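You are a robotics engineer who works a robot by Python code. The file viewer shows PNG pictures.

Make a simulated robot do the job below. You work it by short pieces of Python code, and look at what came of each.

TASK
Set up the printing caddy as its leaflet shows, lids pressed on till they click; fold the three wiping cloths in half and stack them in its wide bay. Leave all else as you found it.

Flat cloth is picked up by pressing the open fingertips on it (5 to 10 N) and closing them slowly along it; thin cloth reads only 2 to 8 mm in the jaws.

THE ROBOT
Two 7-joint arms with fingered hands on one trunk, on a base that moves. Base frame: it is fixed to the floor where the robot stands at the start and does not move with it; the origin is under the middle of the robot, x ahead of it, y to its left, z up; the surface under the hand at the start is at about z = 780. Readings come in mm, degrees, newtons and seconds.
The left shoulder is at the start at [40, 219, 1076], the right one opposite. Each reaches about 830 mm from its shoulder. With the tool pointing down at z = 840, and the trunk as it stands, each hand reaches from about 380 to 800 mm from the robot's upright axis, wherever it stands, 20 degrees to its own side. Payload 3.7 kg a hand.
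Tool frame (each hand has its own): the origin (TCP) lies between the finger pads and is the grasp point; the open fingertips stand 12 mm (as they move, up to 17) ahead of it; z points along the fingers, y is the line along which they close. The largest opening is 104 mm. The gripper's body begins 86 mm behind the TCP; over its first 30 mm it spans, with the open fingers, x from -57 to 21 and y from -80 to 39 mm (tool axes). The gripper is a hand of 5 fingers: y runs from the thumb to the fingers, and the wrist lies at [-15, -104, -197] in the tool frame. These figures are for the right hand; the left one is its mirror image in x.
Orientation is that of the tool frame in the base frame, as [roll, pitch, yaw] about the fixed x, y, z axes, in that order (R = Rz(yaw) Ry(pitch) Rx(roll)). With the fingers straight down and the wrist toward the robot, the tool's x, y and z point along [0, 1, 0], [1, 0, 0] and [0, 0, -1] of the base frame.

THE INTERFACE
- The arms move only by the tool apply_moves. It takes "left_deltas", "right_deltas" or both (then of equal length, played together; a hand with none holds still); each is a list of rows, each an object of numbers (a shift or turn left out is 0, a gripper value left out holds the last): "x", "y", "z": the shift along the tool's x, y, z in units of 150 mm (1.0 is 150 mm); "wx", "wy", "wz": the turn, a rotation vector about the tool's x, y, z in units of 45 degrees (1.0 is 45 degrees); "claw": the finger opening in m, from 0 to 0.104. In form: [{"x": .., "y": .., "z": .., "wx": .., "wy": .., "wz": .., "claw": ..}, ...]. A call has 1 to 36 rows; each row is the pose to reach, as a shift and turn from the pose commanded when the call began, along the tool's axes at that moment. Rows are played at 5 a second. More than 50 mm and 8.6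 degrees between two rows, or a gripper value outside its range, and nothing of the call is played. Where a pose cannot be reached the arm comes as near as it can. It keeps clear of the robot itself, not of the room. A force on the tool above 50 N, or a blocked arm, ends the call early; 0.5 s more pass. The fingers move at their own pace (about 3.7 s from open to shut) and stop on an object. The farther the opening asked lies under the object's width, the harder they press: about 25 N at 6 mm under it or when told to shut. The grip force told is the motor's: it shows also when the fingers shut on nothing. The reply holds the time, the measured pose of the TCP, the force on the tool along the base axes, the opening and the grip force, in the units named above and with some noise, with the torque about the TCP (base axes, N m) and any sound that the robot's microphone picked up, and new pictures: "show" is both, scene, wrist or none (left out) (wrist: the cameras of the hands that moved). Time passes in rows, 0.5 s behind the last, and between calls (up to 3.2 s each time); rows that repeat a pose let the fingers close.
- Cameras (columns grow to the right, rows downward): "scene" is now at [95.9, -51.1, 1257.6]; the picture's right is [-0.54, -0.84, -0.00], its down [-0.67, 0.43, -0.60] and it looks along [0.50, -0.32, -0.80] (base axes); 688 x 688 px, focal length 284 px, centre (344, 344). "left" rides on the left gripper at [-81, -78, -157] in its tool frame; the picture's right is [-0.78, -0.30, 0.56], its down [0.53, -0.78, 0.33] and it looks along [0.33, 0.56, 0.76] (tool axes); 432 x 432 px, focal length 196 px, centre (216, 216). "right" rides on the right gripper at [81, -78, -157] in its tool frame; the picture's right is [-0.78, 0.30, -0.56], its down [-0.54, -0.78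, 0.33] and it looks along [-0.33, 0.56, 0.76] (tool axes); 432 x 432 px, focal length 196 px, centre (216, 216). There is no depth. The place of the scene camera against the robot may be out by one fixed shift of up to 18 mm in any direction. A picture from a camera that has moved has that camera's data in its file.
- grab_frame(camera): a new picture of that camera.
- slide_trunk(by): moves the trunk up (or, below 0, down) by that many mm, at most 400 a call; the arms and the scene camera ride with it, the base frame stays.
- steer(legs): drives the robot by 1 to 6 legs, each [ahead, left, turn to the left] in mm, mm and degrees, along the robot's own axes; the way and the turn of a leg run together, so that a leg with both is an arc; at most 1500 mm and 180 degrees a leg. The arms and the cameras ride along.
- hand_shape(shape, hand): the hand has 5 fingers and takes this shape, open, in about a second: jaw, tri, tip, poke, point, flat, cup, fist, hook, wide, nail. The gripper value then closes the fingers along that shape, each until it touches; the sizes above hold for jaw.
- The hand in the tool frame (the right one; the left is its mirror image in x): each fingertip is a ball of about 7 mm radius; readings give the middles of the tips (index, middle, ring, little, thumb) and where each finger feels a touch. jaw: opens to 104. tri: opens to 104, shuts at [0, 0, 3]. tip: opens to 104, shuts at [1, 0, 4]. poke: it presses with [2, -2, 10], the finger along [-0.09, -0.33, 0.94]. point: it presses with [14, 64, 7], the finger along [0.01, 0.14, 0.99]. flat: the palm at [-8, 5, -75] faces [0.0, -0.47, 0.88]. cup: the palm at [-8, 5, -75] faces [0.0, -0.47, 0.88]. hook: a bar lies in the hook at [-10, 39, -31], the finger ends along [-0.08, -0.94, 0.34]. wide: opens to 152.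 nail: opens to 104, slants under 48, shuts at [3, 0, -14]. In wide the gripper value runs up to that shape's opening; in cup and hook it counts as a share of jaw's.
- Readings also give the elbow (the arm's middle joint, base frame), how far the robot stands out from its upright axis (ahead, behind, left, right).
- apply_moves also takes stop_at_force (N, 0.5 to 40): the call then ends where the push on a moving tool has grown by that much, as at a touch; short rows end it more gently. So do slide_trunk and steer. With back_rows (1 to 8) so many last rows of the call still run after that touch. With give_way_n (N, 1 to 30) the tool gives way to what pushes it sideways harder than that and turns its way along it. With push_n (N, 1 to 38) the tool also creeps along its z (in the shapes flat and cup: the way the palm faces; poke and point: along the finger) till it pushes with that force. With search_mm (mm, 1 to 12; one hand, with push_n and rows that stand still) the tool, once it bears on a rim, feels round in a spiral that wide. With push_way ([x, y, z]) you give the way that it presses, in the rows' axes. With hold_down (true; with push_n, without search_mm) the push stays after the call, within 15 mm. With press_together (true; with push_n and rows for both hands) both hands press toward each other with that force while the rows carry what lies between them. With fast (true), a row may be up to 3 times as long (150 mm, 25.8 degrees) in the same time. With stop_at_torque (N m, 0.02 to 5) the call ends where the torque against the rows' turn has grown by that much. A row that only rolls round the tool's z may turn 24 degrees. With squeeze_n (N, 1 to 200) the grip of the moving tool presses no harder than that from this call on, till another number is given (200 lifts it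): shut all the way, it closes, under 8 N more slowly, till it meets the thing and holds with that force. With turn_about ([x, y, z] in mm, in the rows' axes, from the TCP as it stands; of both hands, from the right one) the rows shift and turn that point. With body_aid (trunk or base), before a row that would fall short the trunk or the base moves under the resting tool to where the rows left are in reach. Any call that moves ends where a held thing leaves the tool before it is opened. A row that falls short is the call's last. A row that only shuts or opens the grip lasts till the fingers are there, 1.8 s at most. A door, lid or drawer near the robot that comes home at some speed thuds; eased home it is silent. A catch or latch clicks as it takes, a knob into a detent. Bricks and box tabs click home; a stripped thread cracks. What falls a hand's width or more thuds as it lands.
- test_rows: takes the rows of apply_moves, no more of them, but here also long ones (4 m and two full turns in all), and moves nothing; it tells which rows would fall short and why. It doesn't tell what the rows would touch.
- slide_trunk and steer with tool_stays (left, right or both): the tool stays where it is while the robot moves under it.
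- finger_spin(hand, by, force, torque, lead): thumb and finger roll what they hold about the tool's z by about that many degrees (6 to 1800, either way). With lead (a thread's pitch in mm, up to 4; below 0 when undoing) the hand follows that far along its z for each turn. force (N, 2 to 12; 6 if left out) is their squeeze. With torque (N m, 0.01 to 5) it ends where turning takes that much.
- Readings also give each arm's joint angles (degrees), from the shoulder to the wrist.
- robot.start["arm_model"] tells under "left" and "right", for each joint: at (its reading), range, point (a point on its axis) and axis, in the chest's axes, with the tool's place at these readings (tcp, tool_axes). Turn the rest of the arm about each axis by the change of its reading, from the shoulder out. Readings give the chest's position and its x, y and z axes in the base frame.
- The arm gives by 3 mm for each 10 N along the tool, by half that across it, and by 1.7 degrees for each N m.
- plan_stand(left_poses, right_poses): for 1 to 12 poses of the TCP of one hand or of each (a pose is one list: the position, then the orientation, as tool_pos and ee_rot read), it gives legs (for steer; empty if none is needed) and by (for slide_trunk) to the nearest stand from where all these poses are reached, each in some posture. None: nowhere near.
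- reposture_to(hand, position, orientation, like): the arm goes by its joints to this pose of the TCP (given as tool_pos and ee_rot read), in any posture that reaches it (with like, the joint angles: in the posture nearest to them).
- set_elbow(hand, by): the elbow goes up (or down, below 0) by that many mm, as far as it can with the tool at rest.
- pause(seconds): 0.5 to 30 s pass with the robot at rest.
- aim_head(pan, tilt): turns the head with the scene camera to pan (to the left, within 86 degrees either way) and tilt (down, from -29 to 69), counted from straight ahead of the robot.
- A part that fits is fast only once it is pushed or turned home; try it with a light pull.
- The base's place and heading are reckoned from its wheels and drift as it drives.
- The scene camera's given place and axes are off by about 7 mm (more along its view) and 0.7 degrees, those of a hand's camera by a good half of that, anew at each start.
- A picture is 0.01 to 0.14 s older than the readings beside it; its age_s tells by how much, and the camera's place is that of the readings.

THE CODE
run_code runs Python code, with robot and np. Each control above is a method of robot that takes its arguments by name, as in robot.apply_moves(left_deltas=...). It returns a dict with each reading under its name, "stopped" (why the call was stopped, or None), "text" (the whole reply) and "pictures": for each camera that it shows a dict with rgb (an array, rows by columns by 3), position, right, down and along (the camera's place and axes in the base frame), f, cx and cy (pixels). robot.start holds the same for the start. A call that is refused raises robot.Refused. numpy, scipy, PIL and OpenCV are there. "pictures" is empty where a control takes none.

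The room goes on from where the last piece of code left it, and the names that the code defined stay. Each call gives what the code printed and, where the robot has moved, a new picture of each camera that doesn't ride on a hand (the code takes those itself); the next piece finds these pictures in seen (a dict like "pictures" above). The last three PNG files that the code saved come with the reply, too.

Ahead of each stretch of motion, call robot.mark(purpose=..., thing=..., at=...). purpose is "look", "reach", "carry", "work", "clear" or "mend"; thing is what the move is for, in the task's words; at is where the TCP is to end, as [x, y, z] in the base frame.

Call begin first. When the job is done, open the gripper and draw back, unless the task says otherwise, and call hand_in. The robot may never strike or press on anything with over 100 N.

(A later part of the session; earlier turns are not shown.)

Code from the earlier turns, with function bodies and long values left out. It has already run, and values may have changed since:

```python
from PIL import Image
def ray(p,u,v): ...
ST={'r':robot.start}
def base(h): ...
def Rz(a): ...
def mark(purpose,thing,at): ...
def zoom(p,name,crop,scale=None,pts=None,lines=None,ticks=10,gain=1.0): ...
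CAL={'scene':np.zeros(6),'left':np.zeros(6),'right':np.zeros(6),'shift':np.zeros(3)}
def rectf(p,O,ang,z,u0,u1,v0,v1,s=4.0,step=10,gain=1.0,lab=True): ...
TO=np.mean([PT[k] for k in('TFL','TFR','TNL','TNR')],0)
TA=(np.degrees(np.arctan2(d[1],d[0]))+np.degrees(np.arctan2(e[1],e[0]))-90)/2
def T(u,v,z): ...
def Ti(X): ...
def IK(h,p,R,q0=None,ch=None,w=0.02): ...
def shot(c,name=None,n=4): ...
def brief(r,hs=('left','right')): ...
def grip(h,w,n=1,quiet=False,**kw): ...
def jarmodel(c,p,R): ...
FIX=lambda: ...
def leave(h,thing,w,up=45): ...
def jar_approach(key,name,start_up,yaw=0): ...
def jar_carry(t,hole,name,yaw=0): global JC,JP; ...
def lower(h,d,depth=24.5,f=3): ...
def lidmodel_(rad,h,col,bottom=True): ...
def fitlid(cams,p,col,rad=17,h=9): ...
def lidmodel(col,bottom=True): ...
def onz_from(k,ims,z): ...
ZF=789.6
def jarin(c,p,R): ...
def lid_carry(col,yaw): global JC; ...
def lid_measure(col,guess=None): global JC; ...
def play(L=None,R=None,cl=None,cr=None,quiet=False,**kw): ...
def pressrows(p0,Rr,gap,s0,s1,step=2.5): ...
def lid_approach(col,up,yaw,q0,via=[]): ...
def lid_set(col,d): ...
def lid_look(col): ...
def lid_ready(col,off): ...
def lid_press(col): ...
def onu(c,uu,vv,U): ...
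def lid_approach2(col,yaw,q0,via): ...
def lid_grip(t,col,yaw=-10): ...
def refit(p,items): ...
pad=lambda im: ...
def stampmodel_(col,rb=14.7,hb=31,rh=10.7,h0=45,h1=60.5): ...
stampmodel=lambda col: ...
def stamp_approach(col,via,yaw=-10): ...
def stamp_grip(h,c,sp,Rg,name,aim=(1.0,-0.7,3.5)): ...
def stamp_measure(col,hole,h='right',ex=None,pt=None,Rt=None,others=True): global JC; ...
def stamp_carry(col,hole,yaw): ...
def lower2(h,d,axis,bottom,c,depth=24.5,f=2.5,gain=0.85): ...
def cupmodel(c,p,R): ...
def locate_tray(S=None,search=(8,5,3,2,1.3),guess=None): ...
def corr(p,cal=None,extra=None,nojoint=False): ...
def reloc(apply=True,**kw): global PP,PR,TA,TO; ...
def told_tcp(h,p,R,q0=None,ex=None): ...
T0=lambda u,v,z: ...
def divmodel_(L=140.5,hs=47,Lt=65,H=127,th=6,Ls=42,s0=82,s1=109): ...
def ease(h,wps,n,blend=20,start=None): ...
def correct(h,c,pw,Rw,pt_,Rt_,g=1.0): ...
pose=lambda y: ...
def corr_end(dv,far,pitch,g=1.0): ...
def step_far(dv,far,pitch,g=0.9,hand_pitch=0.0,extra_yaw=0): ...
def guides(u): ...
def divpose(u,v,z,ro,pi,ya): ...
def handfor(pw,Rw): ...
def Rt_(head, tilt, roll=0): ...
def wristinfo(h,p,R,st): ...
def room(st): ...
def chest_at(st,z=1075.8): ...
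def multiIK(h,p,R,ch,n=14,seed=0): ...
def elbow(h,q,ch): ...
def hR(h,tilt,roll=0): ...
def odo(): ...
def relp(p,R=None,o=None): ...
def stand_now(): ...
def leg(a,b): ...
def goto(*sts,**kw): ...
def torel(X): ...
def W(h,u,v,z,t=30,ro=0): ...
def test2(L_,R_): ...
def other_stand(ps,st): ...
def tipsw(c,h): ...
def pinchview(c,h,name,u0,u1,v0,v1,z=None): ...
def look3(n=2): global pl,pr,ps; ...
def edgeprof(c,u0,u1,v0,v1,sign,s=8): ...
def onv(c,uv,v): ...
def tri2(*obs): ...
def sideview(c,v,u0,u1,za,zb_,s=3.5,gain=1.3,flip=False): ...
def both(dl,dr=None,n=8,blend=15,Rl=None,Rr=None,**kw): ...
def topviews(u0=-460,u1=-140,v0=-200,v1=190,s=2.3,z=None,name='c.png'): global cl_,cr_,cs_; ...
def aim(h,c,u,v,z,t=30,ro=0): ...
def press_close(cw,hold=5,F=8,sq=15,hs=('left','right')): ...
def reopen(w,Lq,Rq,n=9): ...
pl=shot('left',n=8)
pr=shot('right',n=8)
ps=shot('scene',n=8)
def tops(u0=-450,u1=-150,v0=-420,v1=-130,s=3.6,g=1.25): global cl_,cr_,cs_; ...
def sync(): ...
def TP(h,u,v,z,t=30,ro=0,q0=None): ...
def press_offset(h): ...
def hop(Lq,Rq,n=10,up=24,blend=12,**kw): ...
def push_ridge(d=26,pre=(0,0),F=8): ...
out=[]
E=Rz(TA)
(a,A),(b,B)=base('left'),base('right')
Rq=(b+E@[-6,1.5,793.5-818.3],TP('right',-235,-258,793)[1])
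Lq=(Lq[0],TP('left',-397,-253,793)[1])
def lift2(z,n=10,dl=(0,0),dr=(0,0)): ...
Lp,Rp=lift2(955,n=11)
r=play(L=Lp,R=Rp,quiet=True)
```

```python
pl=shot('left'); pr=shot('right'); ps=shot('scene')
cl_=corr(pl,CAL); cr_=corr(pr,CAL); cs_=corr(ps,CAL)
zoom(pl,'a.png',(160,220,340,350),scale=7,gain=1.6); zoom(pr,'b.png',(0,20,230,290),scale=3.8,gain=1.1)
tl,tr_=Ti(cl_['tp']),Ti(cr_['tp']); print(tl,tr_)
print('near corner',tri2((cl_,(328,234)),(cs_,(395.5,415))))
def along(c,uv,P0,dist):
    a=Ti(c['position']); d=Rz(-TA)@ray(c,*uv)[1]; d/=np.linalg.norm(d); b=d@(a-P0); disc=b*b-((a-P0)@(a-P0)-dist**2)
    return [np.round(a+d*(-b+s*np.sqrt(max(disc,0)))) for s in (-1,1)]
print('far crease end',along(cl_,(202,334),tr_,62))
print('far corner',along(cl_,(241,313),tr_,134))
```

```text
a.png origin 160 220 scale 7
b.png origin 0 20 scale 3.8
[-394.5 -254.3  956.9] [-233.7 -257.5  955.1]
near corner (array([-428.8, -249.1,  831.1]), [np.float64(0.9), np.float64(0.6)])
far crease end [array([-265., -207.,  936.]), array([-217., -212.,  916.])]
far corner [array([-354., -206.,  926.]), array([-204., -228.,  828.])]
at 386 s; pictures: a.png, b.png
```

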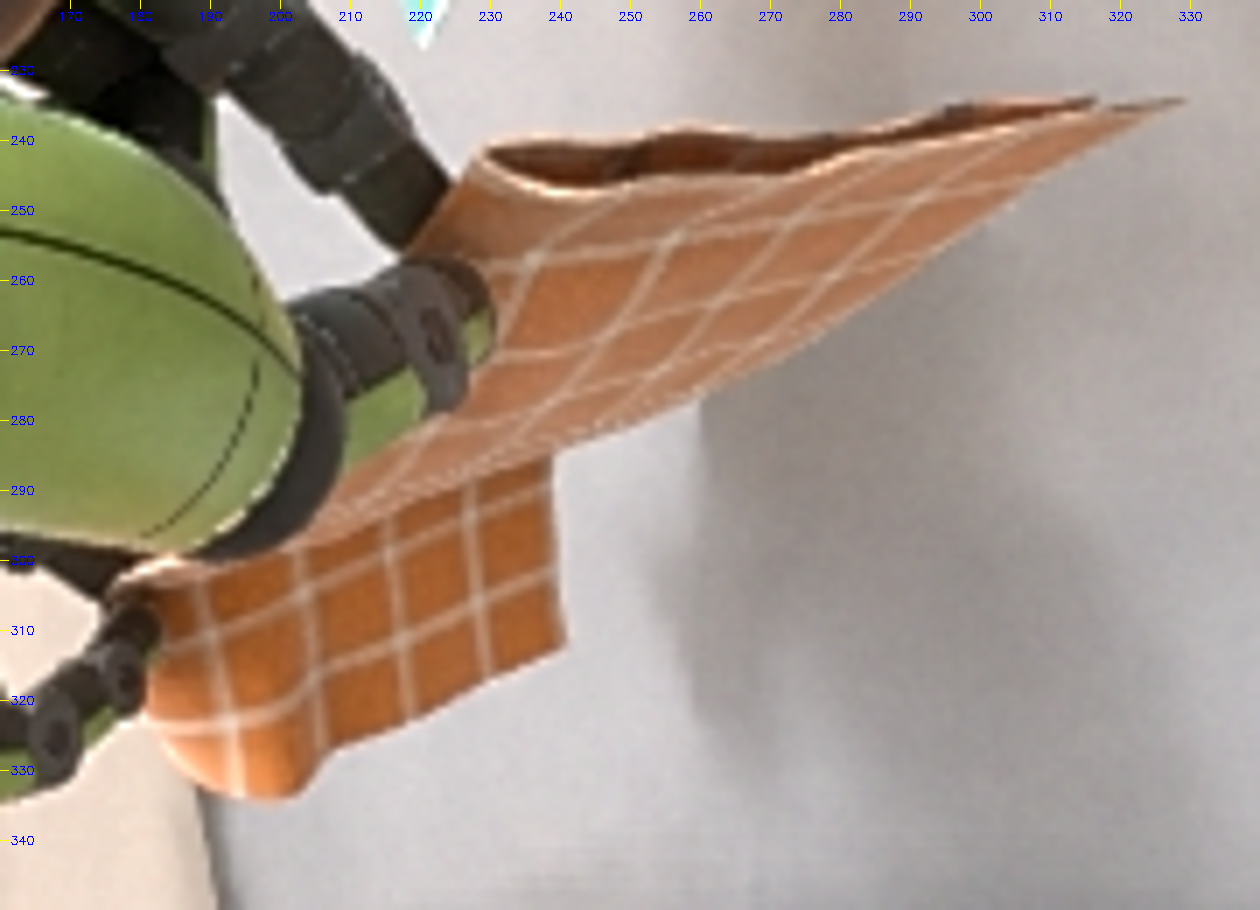

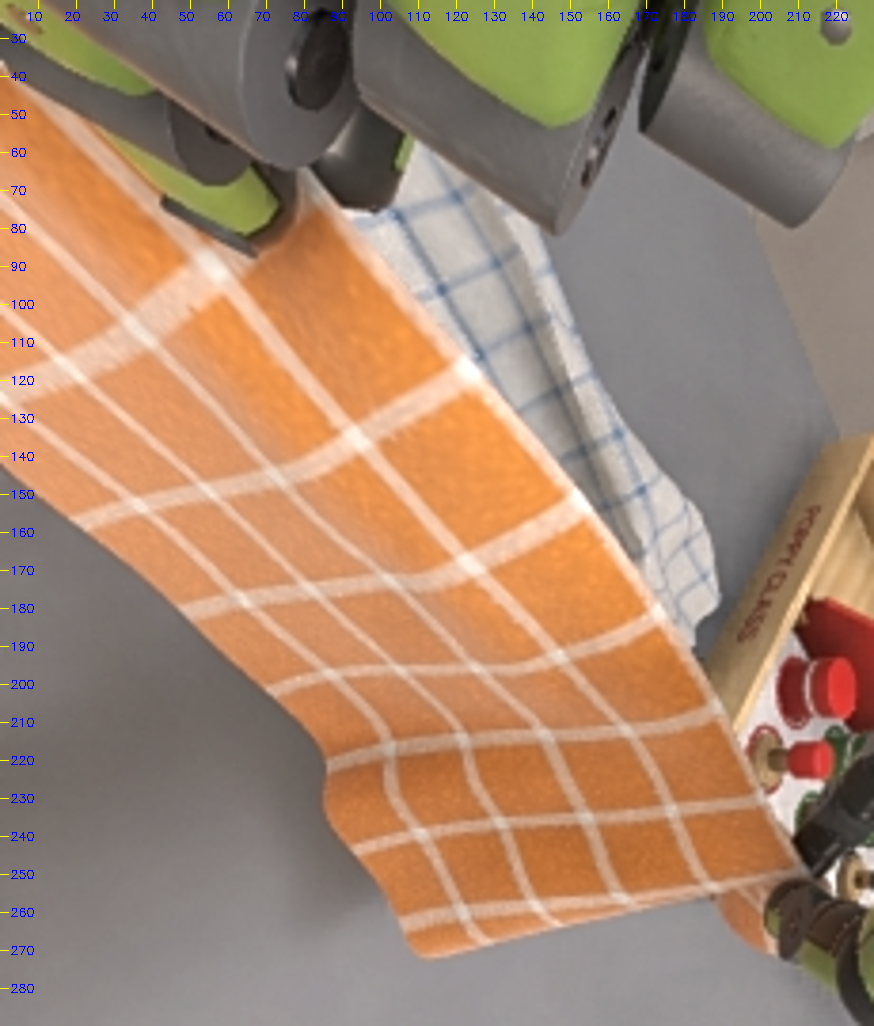

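```python
SP=(-655,-75,34)
sync(); Lp,Rp=both([(0,0,32)],n=4)
mark('carry','orange wiping cloth',T(59,10,915))
r=play(L=Lp,R=Rp,quiet=True)
r=goto(SP)
c=reloc(); print(stand_now())
look3(3)
cl_=corr(pl,CAL); cr_=corr(pr,CAL); print(Ti(cl_['tp']),Ti(cr_['tp']))
```

```text
legs [[228.5 150.5  14. ]]
t 390.1 stopped: None
  left [364.9, 224.0, 991.0] [179.6, -30.2, 3.6] F [0.1, 0.1, 0.5] M [0.02, 0.04, 0.0] w 5.3 gf 6.9 q [98, 25, -80, 115, 88, -54, -25]
  right [529.4, 231.4, 984.3] [-179.6, 30.1, -176.4] F [-0.8, 0.0, -0.1] M [0.02, -0.11, -0.04] w 9.4 gf 6.8 q [94, 48, -79, 107, 77, -60, -18]
stand [-655.4  -70.    34.3]
  scene/b0 431/494 0.20
  ex scene [-0.0, 0.0, 1.64, 0.06, -0.02, 0.0]
tray shift [ 2.5 -2.1 -0. ] -0.0
[-658.2  -68.4   34.3]
[-288.4   79.4  988.5] [-132.2  114.6  987.1]
at 393 s; pictures: scene, a.png, b.png
```

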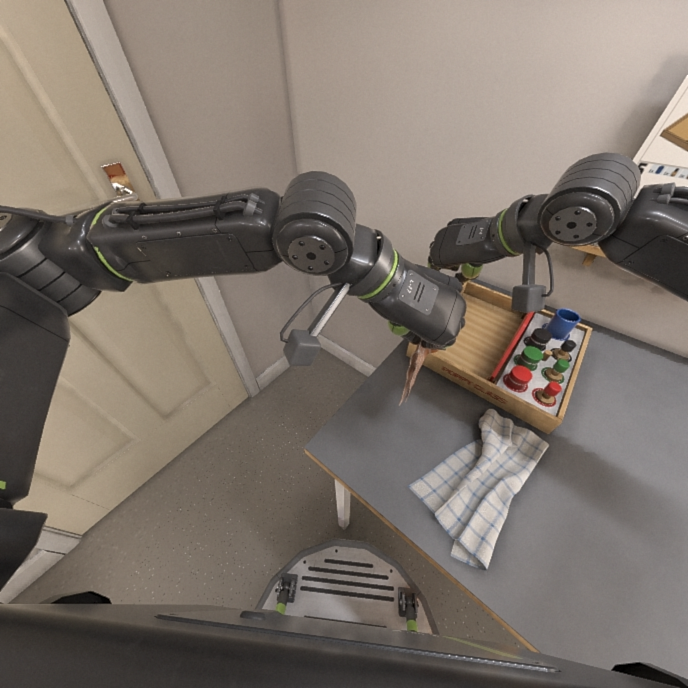

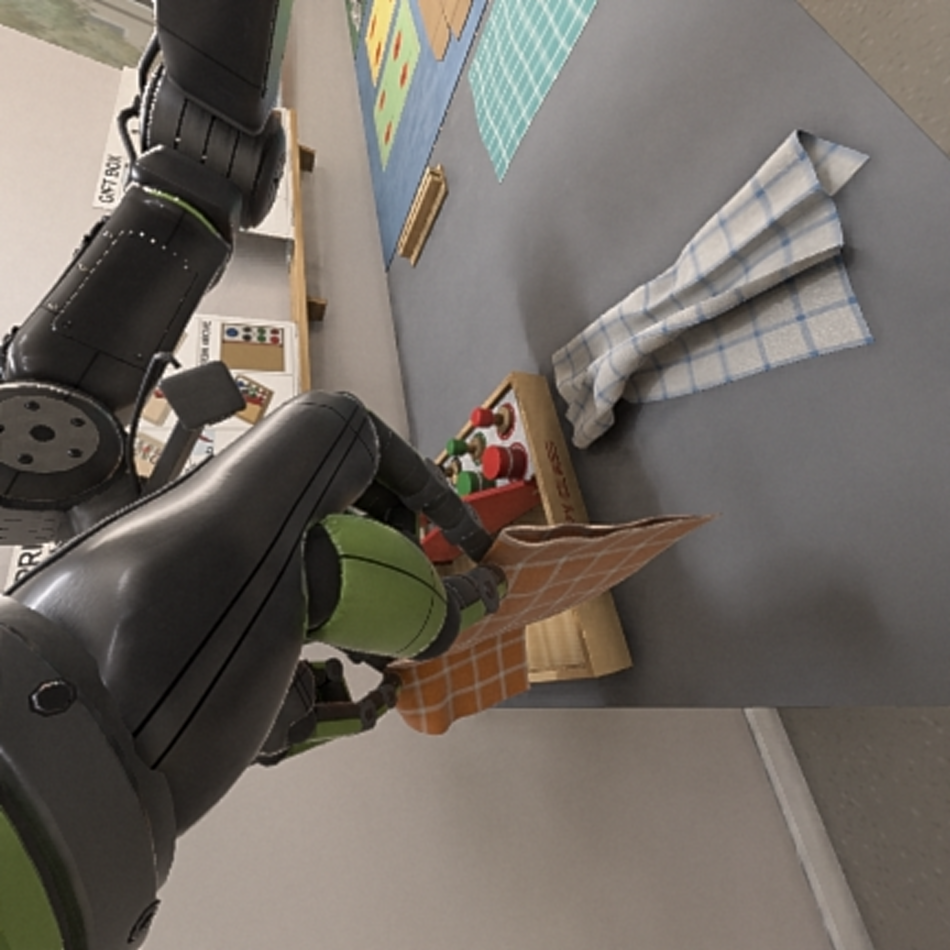

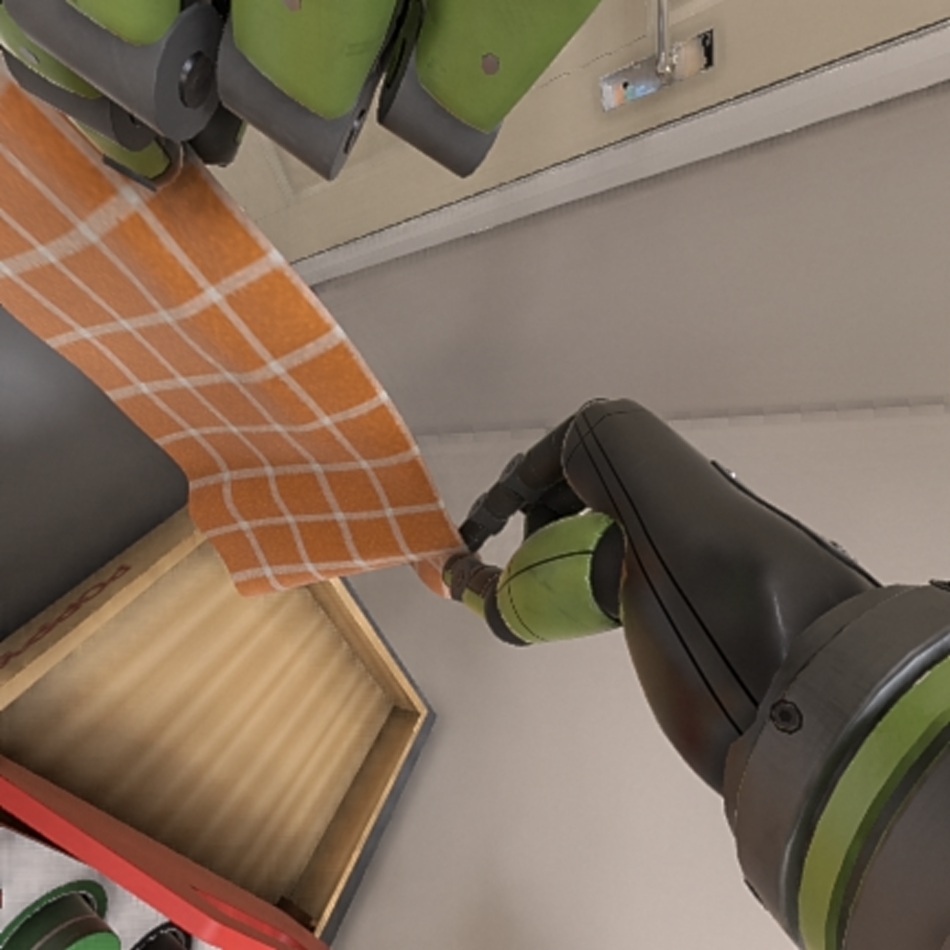

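```python
sync()
sep=np.linalg.norm(cl_['tp']-cr_['tp']); print(sep)
uL=-99; uR=uL+sep
def pair(v,z,ro=8,du=0): return TP('left',uL+du,v,z,30,ro), TP('right',uR+du,v,z,30,ro)
def pairpath(keys,n,blend=15):
    prs=[pair(*k) for k in keys]
    Lp=ease('left',[p[0] for p in prs],n,blend=blend); Rp=ease('right',[p[1] for p in prs],n,blend=blend)
    return Lp,Rp
# keep the two hands rigid against each other: interpolate the middle and the heading
def rigid(keys,n,blend=12):
    """keys: (du,v,z,roll); starts from the present true poses"""
    sync(); c0={h:corr(shot(h,n=1),CAL) for h in ('left','right')}
    a,b=Ti(c0['left']['tp']),Ti(c0['right']['tp']); m=(a+b)/2; yaw=np.degrees(np.arctan2(b[1]-a[1],b[0]-a[0]))
    y=Rz(-TA-yaw)@c0['right']['tR'][:,1]; ro0=-np.degrees(np.arcsin(y[2]))
    K=np.array([[m[0],m[1],m[2],ro0,yaw]]+[[(uL+uR)/2+k[0],k[1],k[2],k[3],0] for k in keys],float)
    d=np.r_[0,np.cumsum(np.linalg.norm(np.diff(K[:,:3],axis=0),axis=1))]; s=np.arange(0,d[-1]+1e-6,d[-1]/300)
    D=np.array([np.interp(s,d,K[:,j]) for j in range(5)]).T; Q=D.copy(); k0=int(blend/(d[-1]/300))
    for i in range(len(D)):
        k=min(k0,i,len(D)-1-i); Q[i]=D[i-k:i+k+1].mean(0)
    t=np.arange(1,n+1)/n; v=np.clip(np.minimum(t-0.5/n,1-t+0.5/n)/0.22,0,1)*0.8+0.2; S_=np.cumsum(v)/v.sum()
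    out={'left':[],'right':[]}; q={h:np.array(ST['r'][h+'_joint angles']) for h in out}
    for x in S_:
        u,vv,z,ro,yw=Q[min(len(Q)-1,int(round(x*(len(Q)-1))))]
        for h,sg in (('left',-1),('right',1)):
            p=np.array([u,vv,z])+Rz(yw)@[sg*sep/2,0,0]; pw=T(*p); Rw=Rz(TA+yw)@hR(h,30,ro)
            q[h],_=IK(h,pw,Rw,q[h]); out[h].append(told_tcp(h,pw,Rw,q0=q[h]))
    return out['left'],out['right']
Lp,Rp=rigid([(0,15,975,8),(0,4,935,8)],13)
print(np.round([np.r_[Ti(a[0]),Ti(b[0]),np.linalg.norm(a[0]-b[0])] for a,b in zip(Lp,Rp)]))
test2(Lp+[pair(60,880)[0],pair(114,824)[0]],Rp+[pair(60,880)[1],pair(114,824)[1]])
mark('carry','orange wiping cloth',Rp[-1][0])
r=play(L=Lp,R=Rp)
look3(3); zoom(ps,'c.png',(380,230,600,450),scale=4.5)
```

```text
160.06627172201428
[[-281.   76.  990. -121.  111.  985.  164.]
 [-268.   72.  989. -108.  104.  984.  164.]
 [-249.   65.  988.  -88.   94.  982.  164.]
 [-228.   58.  986.  -67.   82.  981.  164.]
 [-207.   51.  985.  -45.   71.  979.  163.]
 [-186.   43.  984.  -24.   60.  978.  163.]
 [-165.   36.  982.   -2.   48.  976.  163.]
 [-143.   29.  981.   19.   37.  975.  163.]
 [-122.   22.  979.   41.   25.  973.  163.]
 [-103.   15.  976.   60.   14.  970.  163.]
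 [ -99.    9.  960.   64.    8.  953.  163.]
 [ -99.    5.  946.   64.    4.  940.  163.]
 [ -99.    3.  938.   64.    2.  932.  163.]]
every row is in reach
left fingertips at the last pose, as now bent (base frame): [[557.0, 218.0, 825.0], [539.0, 237.0, 882.0], [550.0, 240.0, 896.0], [558.0, 240.0, 906.0], [561.0, 233.0, 824.0]]
right fingertips at the last pose, as now bent (base frame): [[717.0, 200.0, 817.0], [695.0, 203.0, 875.0], [706.0, 201.0, 890.0], [714.0, 200.0, 900.0], [716.0, 185.0, 820.0]]
t 395.9 stopped: None
  left [537.5, 115.3, 938.2] [170.8, -29.9, -5.7] F [0.0, -0.1, 0.5] M [0.07, 0.01, 0.01] w 5.3 gf 6.6 q [90, -8, -84, 55, 118, -50, -80]
  right [697.9, 84.4, 930.9] [-170.7, 29.8, 173.8] F [-0.7, 0.3, 0.3] M [-0.05, -0.1, -0.04] w 9.4 gf 6.6 q [90, 52, -81, 76, 82, -59, -42]
c.png origin 380 230 scale 4.5
at 397 s; pictures: scene, a.png, b.png, c.png
```

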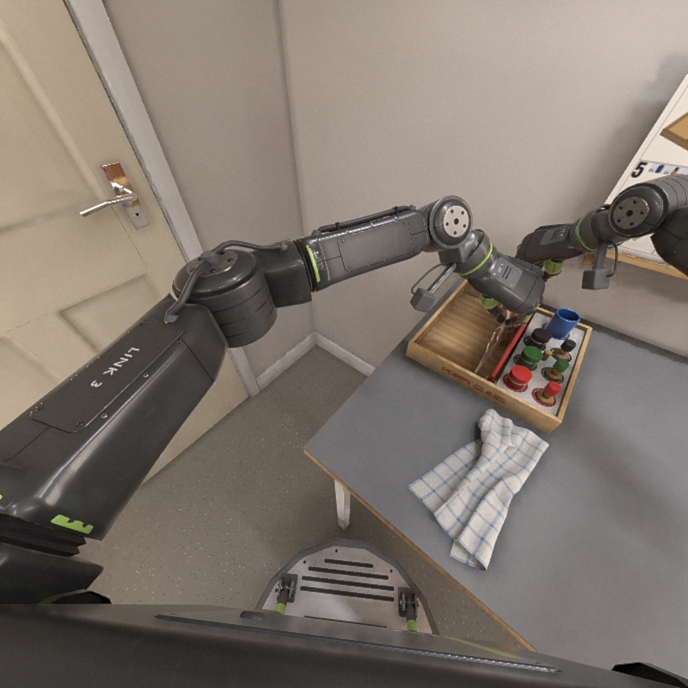

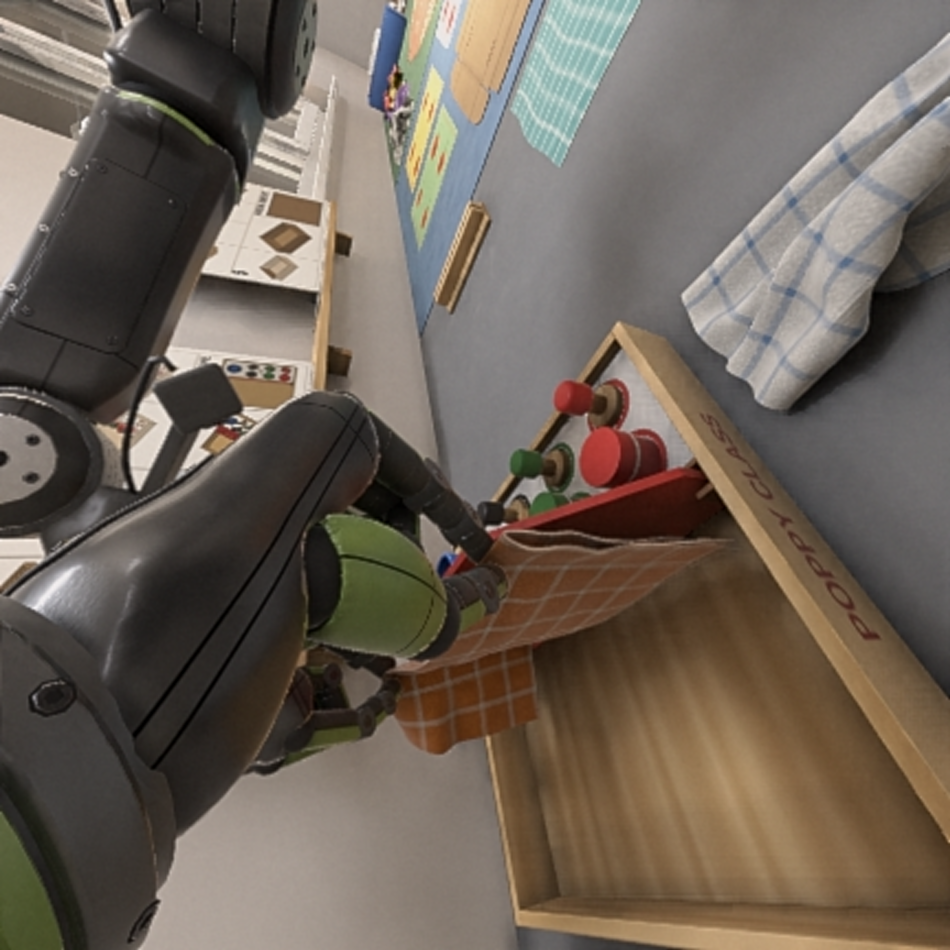

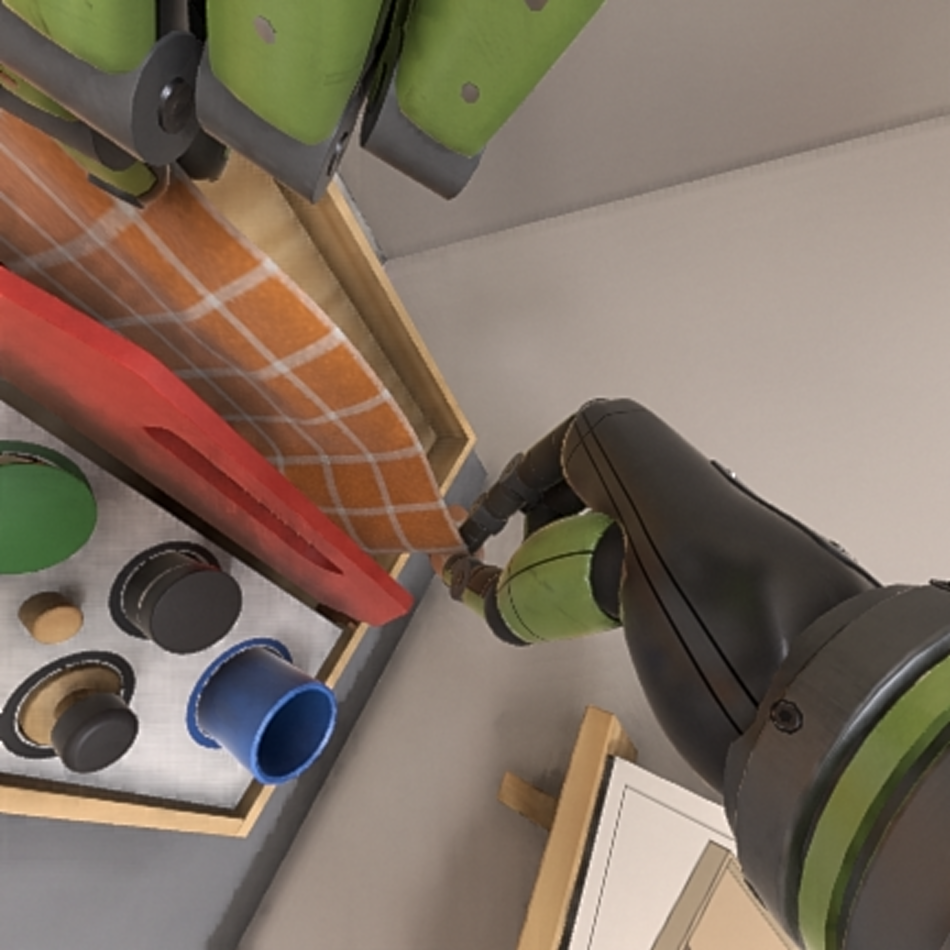

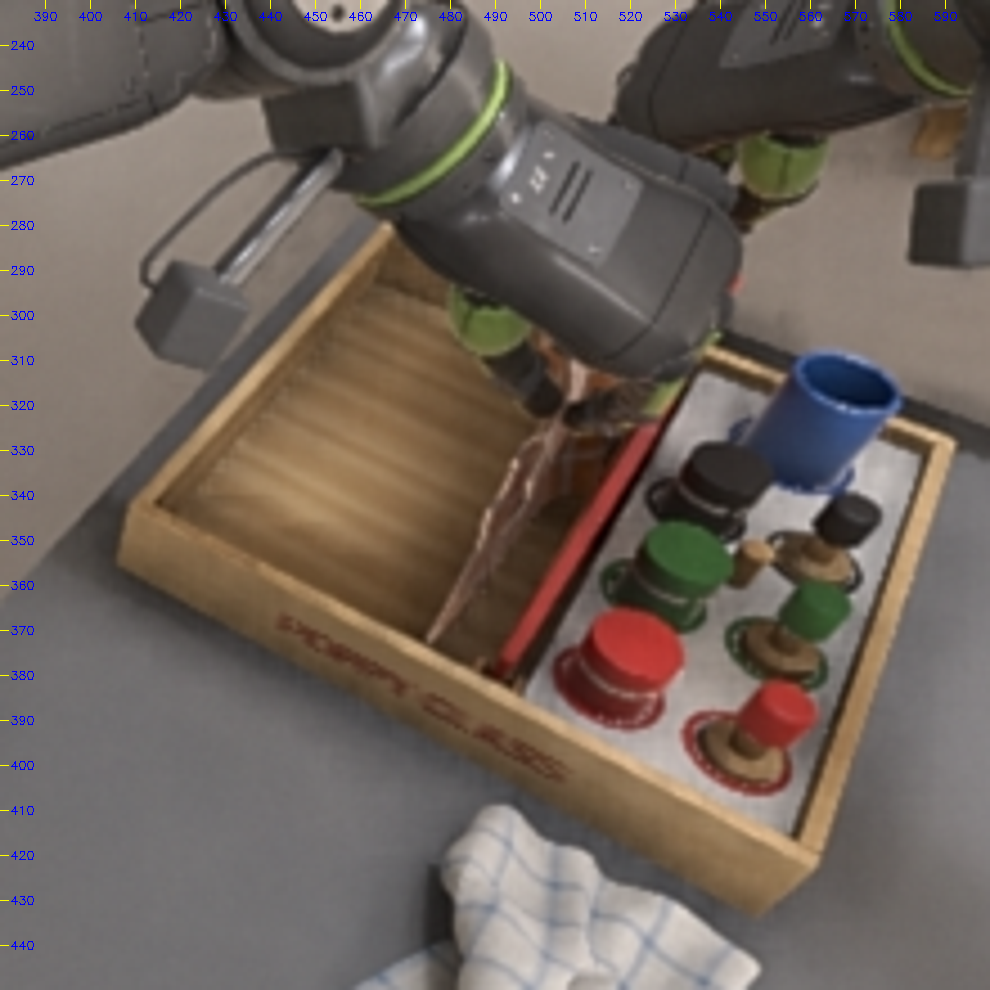

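```python
Lp,Rp=rigid([(0,2,920,8),(0,26,906,8),(0,58,881,8),(0,90,851,8),(0,113,826,8)],14,blend=6)
mark('carry','orange wiping cloth',Rp[-1][0])
r=play(L=Lp,R=Rp)
def bayview(zs=None):
    global cl_,cr_,cs_
    look3(3); cl_=corr(pl,CAL); cr_=corr(pr,CAL); cs_=corr(ps,CAL)
    zoom(ps,'c.png',(390,240,590,440),scale=5)
    zoom(pl,'a.png',(120,130,380,390),scale=3.8,gain=1.3); zoom(pr,'b.png',(0,30,300,330),scale=3.3,gain=1.1)
    print(Ti(cl_['tp']),Ti(cr_['tp']))
bayview()
```

```text
t 400.8 stopped: None
  left [558.5, 221.5, 828.9] [170.3, -30.0, -5.9] F [-0.3, -0.2, 0.3] M [0.05, -0.02, 0.06] w 5.3 gf 6.7 q [76, -1, -80, 46, 120, -56, -103]
  right [715.8, 191.4, 822.4] [-170.2, 29.5, 173.6] F [-0.6, 0.1, 0.1] M [-0.01, -0.08, -0.02] w 9.4 gf 6.9 q [80, 33, -83, 60, 74, -48, -38]
c.png origin 390 240 scale 5
a.png origin 120 130 scale 3.8
b.png origin 0 30 scale 3.3
[-98.9 112.2 825.3] [ 59.7 111.4 826.3]
at 401 s; pictures: scene, c.png, a.png, b.png
```

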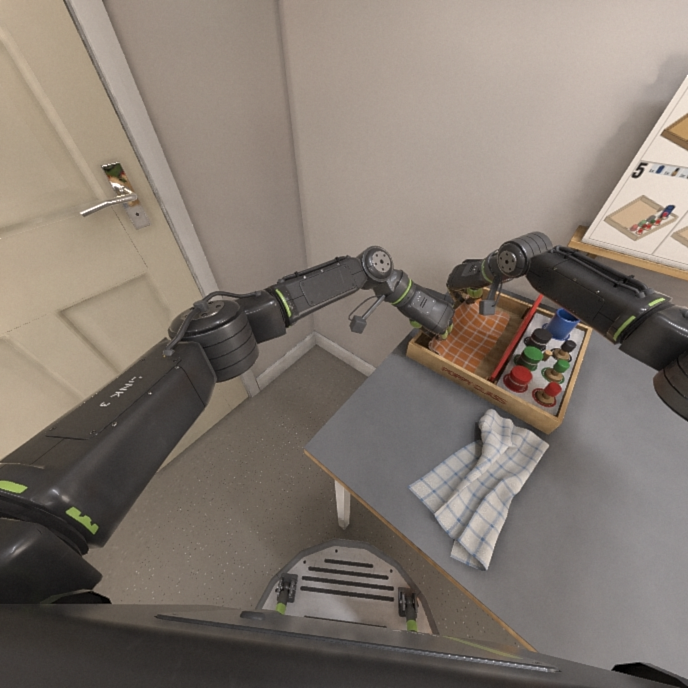

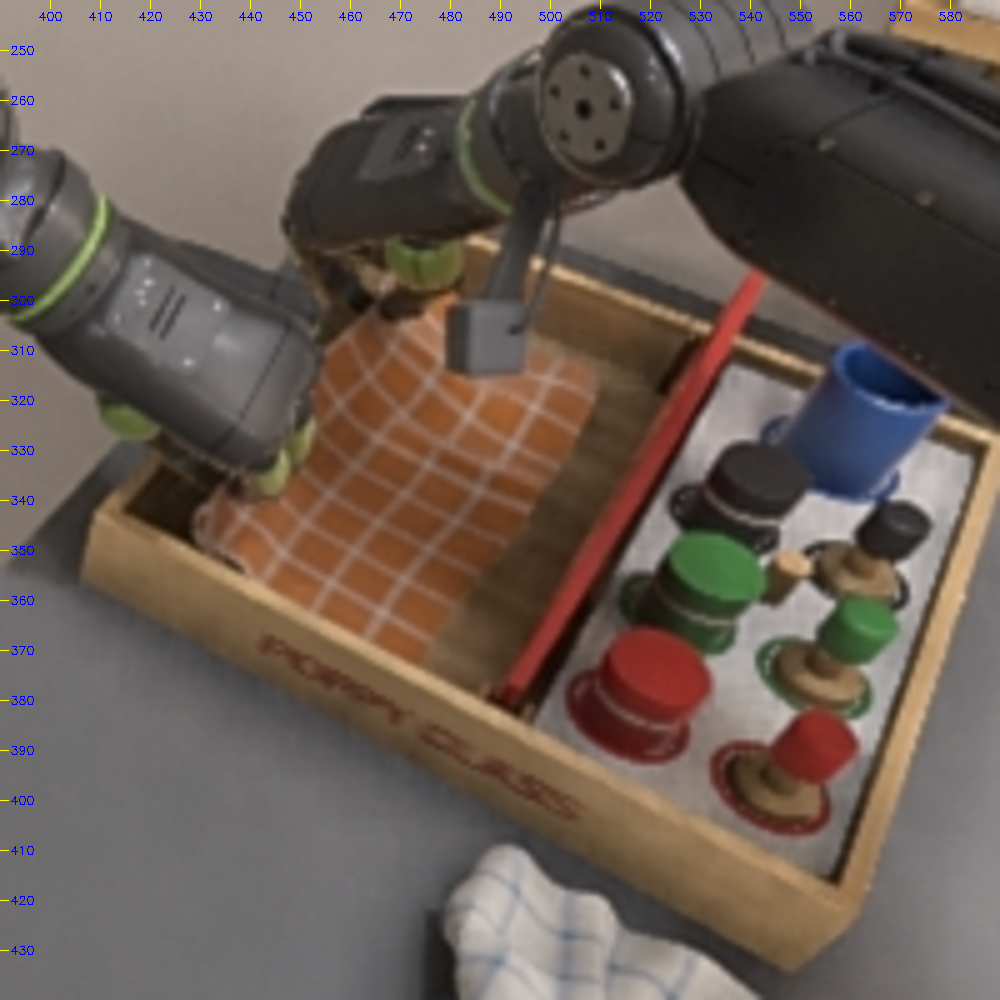

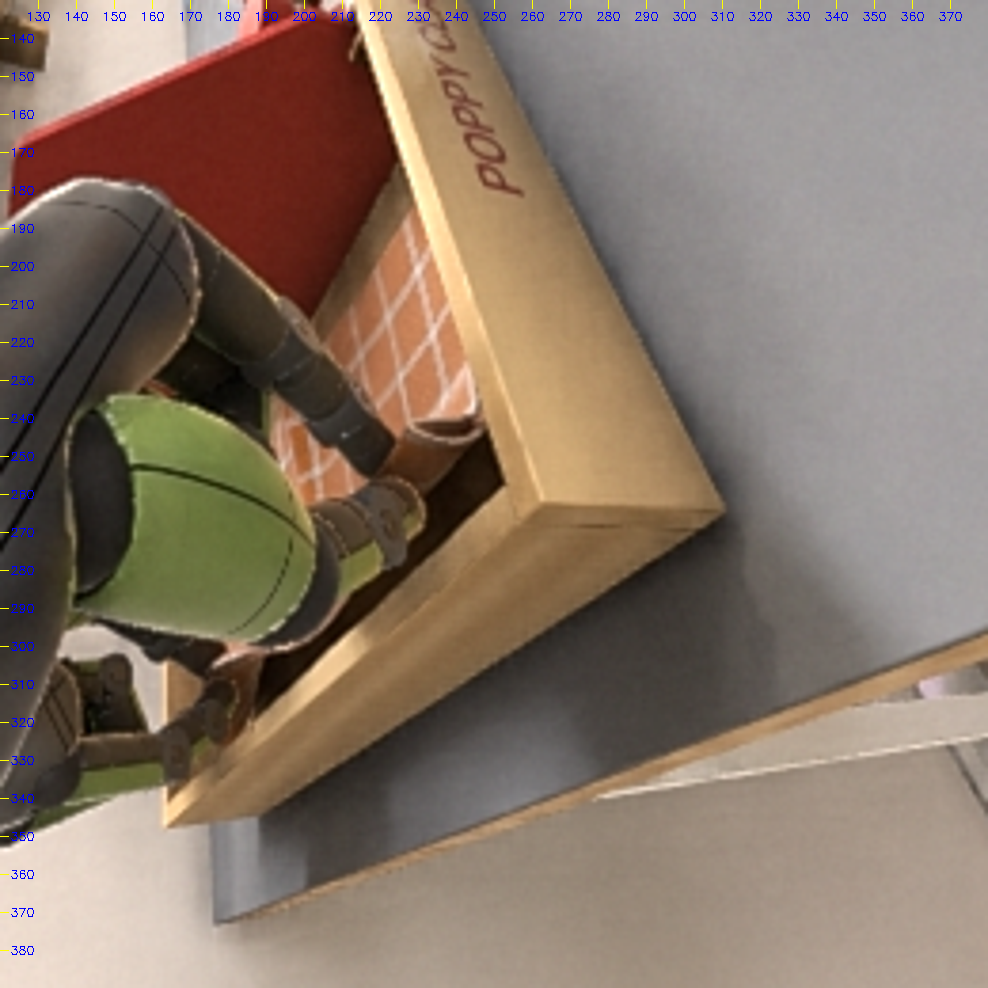

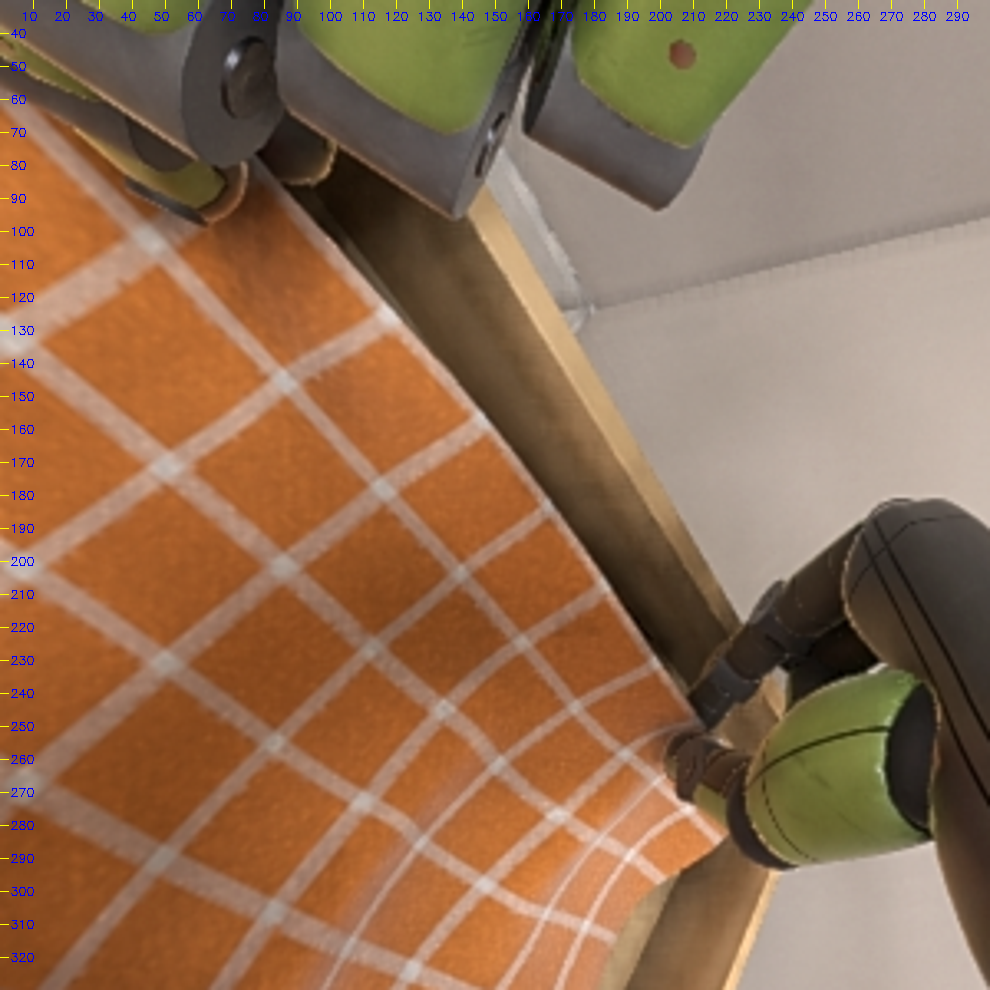

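```python
def baytop(z=None):
    z=ZF+4 if z is None else z
    ims=[rectf(c,TO,TA,z,-160,170,-40,165,s=3,step=20,gain=1.4) for c in (cs_,cr_)]
    Image.fromarray(np.hstack(ims)).save('c.png')
baytop()
```

```text
at 401 s; pictures: c.png
```

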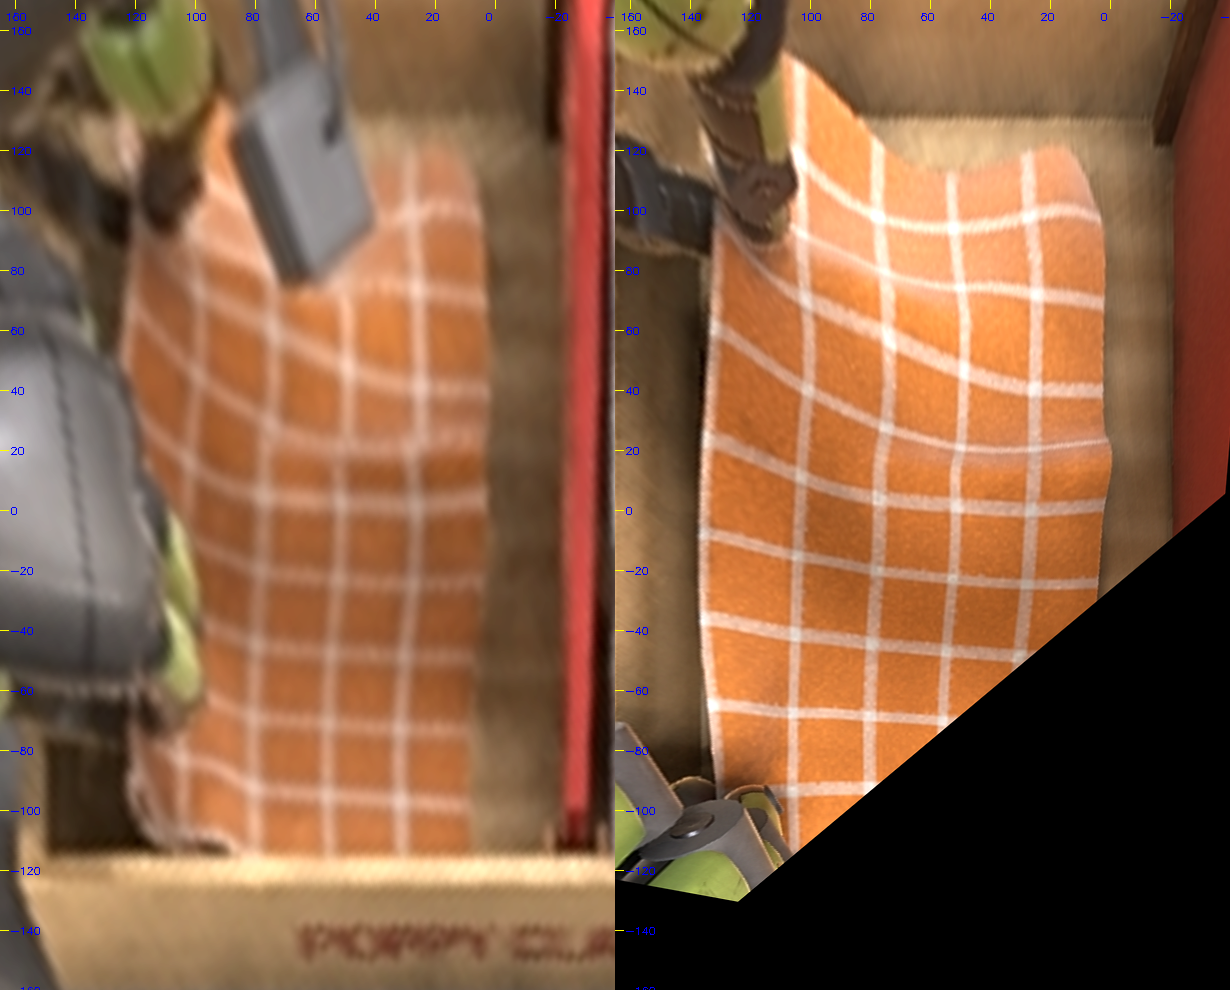

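```python
def release_bay(back=True):
    Lp,Rp=both([(0,9,8),(0,20,24),(-25,25,75),(-150,0,110)],n=13,blend=8)
    mark('clear','wiping cloth',Rp[-1][0])
    grip('both',18,quiet=True)
    r=play(L=Lp,R=Rp,cl=[18]*3+[40]*3+[104]*7,cr=[18]*3+[40]*3+[104]*7); return r
r=release_bay()
bayview(); baytop()
```

```text
t 405.5 stopped: None
  left [410.7, 251.1, 938.3] [170.4, -30.1, -6.0] F [0.3, 0.3, 0.6] M [0.01, 0.05, -0.03] w 97.8 gf 0.1 q [89, 28, -84, 99, 115, -47, -71]
  right [568.5, 219.4, 933.6] [-169.9, 29.6, 173.7] F [-0.5, 0.2, 0.3] M [-0.04, -0.06, -0.03] w 93.9 gf 0.1 q [93, 42, -86, 100, 66, -67, -5]
c.png origin 390 240 scale 5
a.png origin 120 130 scale 3.8
b.png origin 0 30 scale 3.3
[-248.7  114.2  935.4] [-91.5 110.6 936.1]
at 412 s; pictures: scene, a.png, b.png, c.png
```

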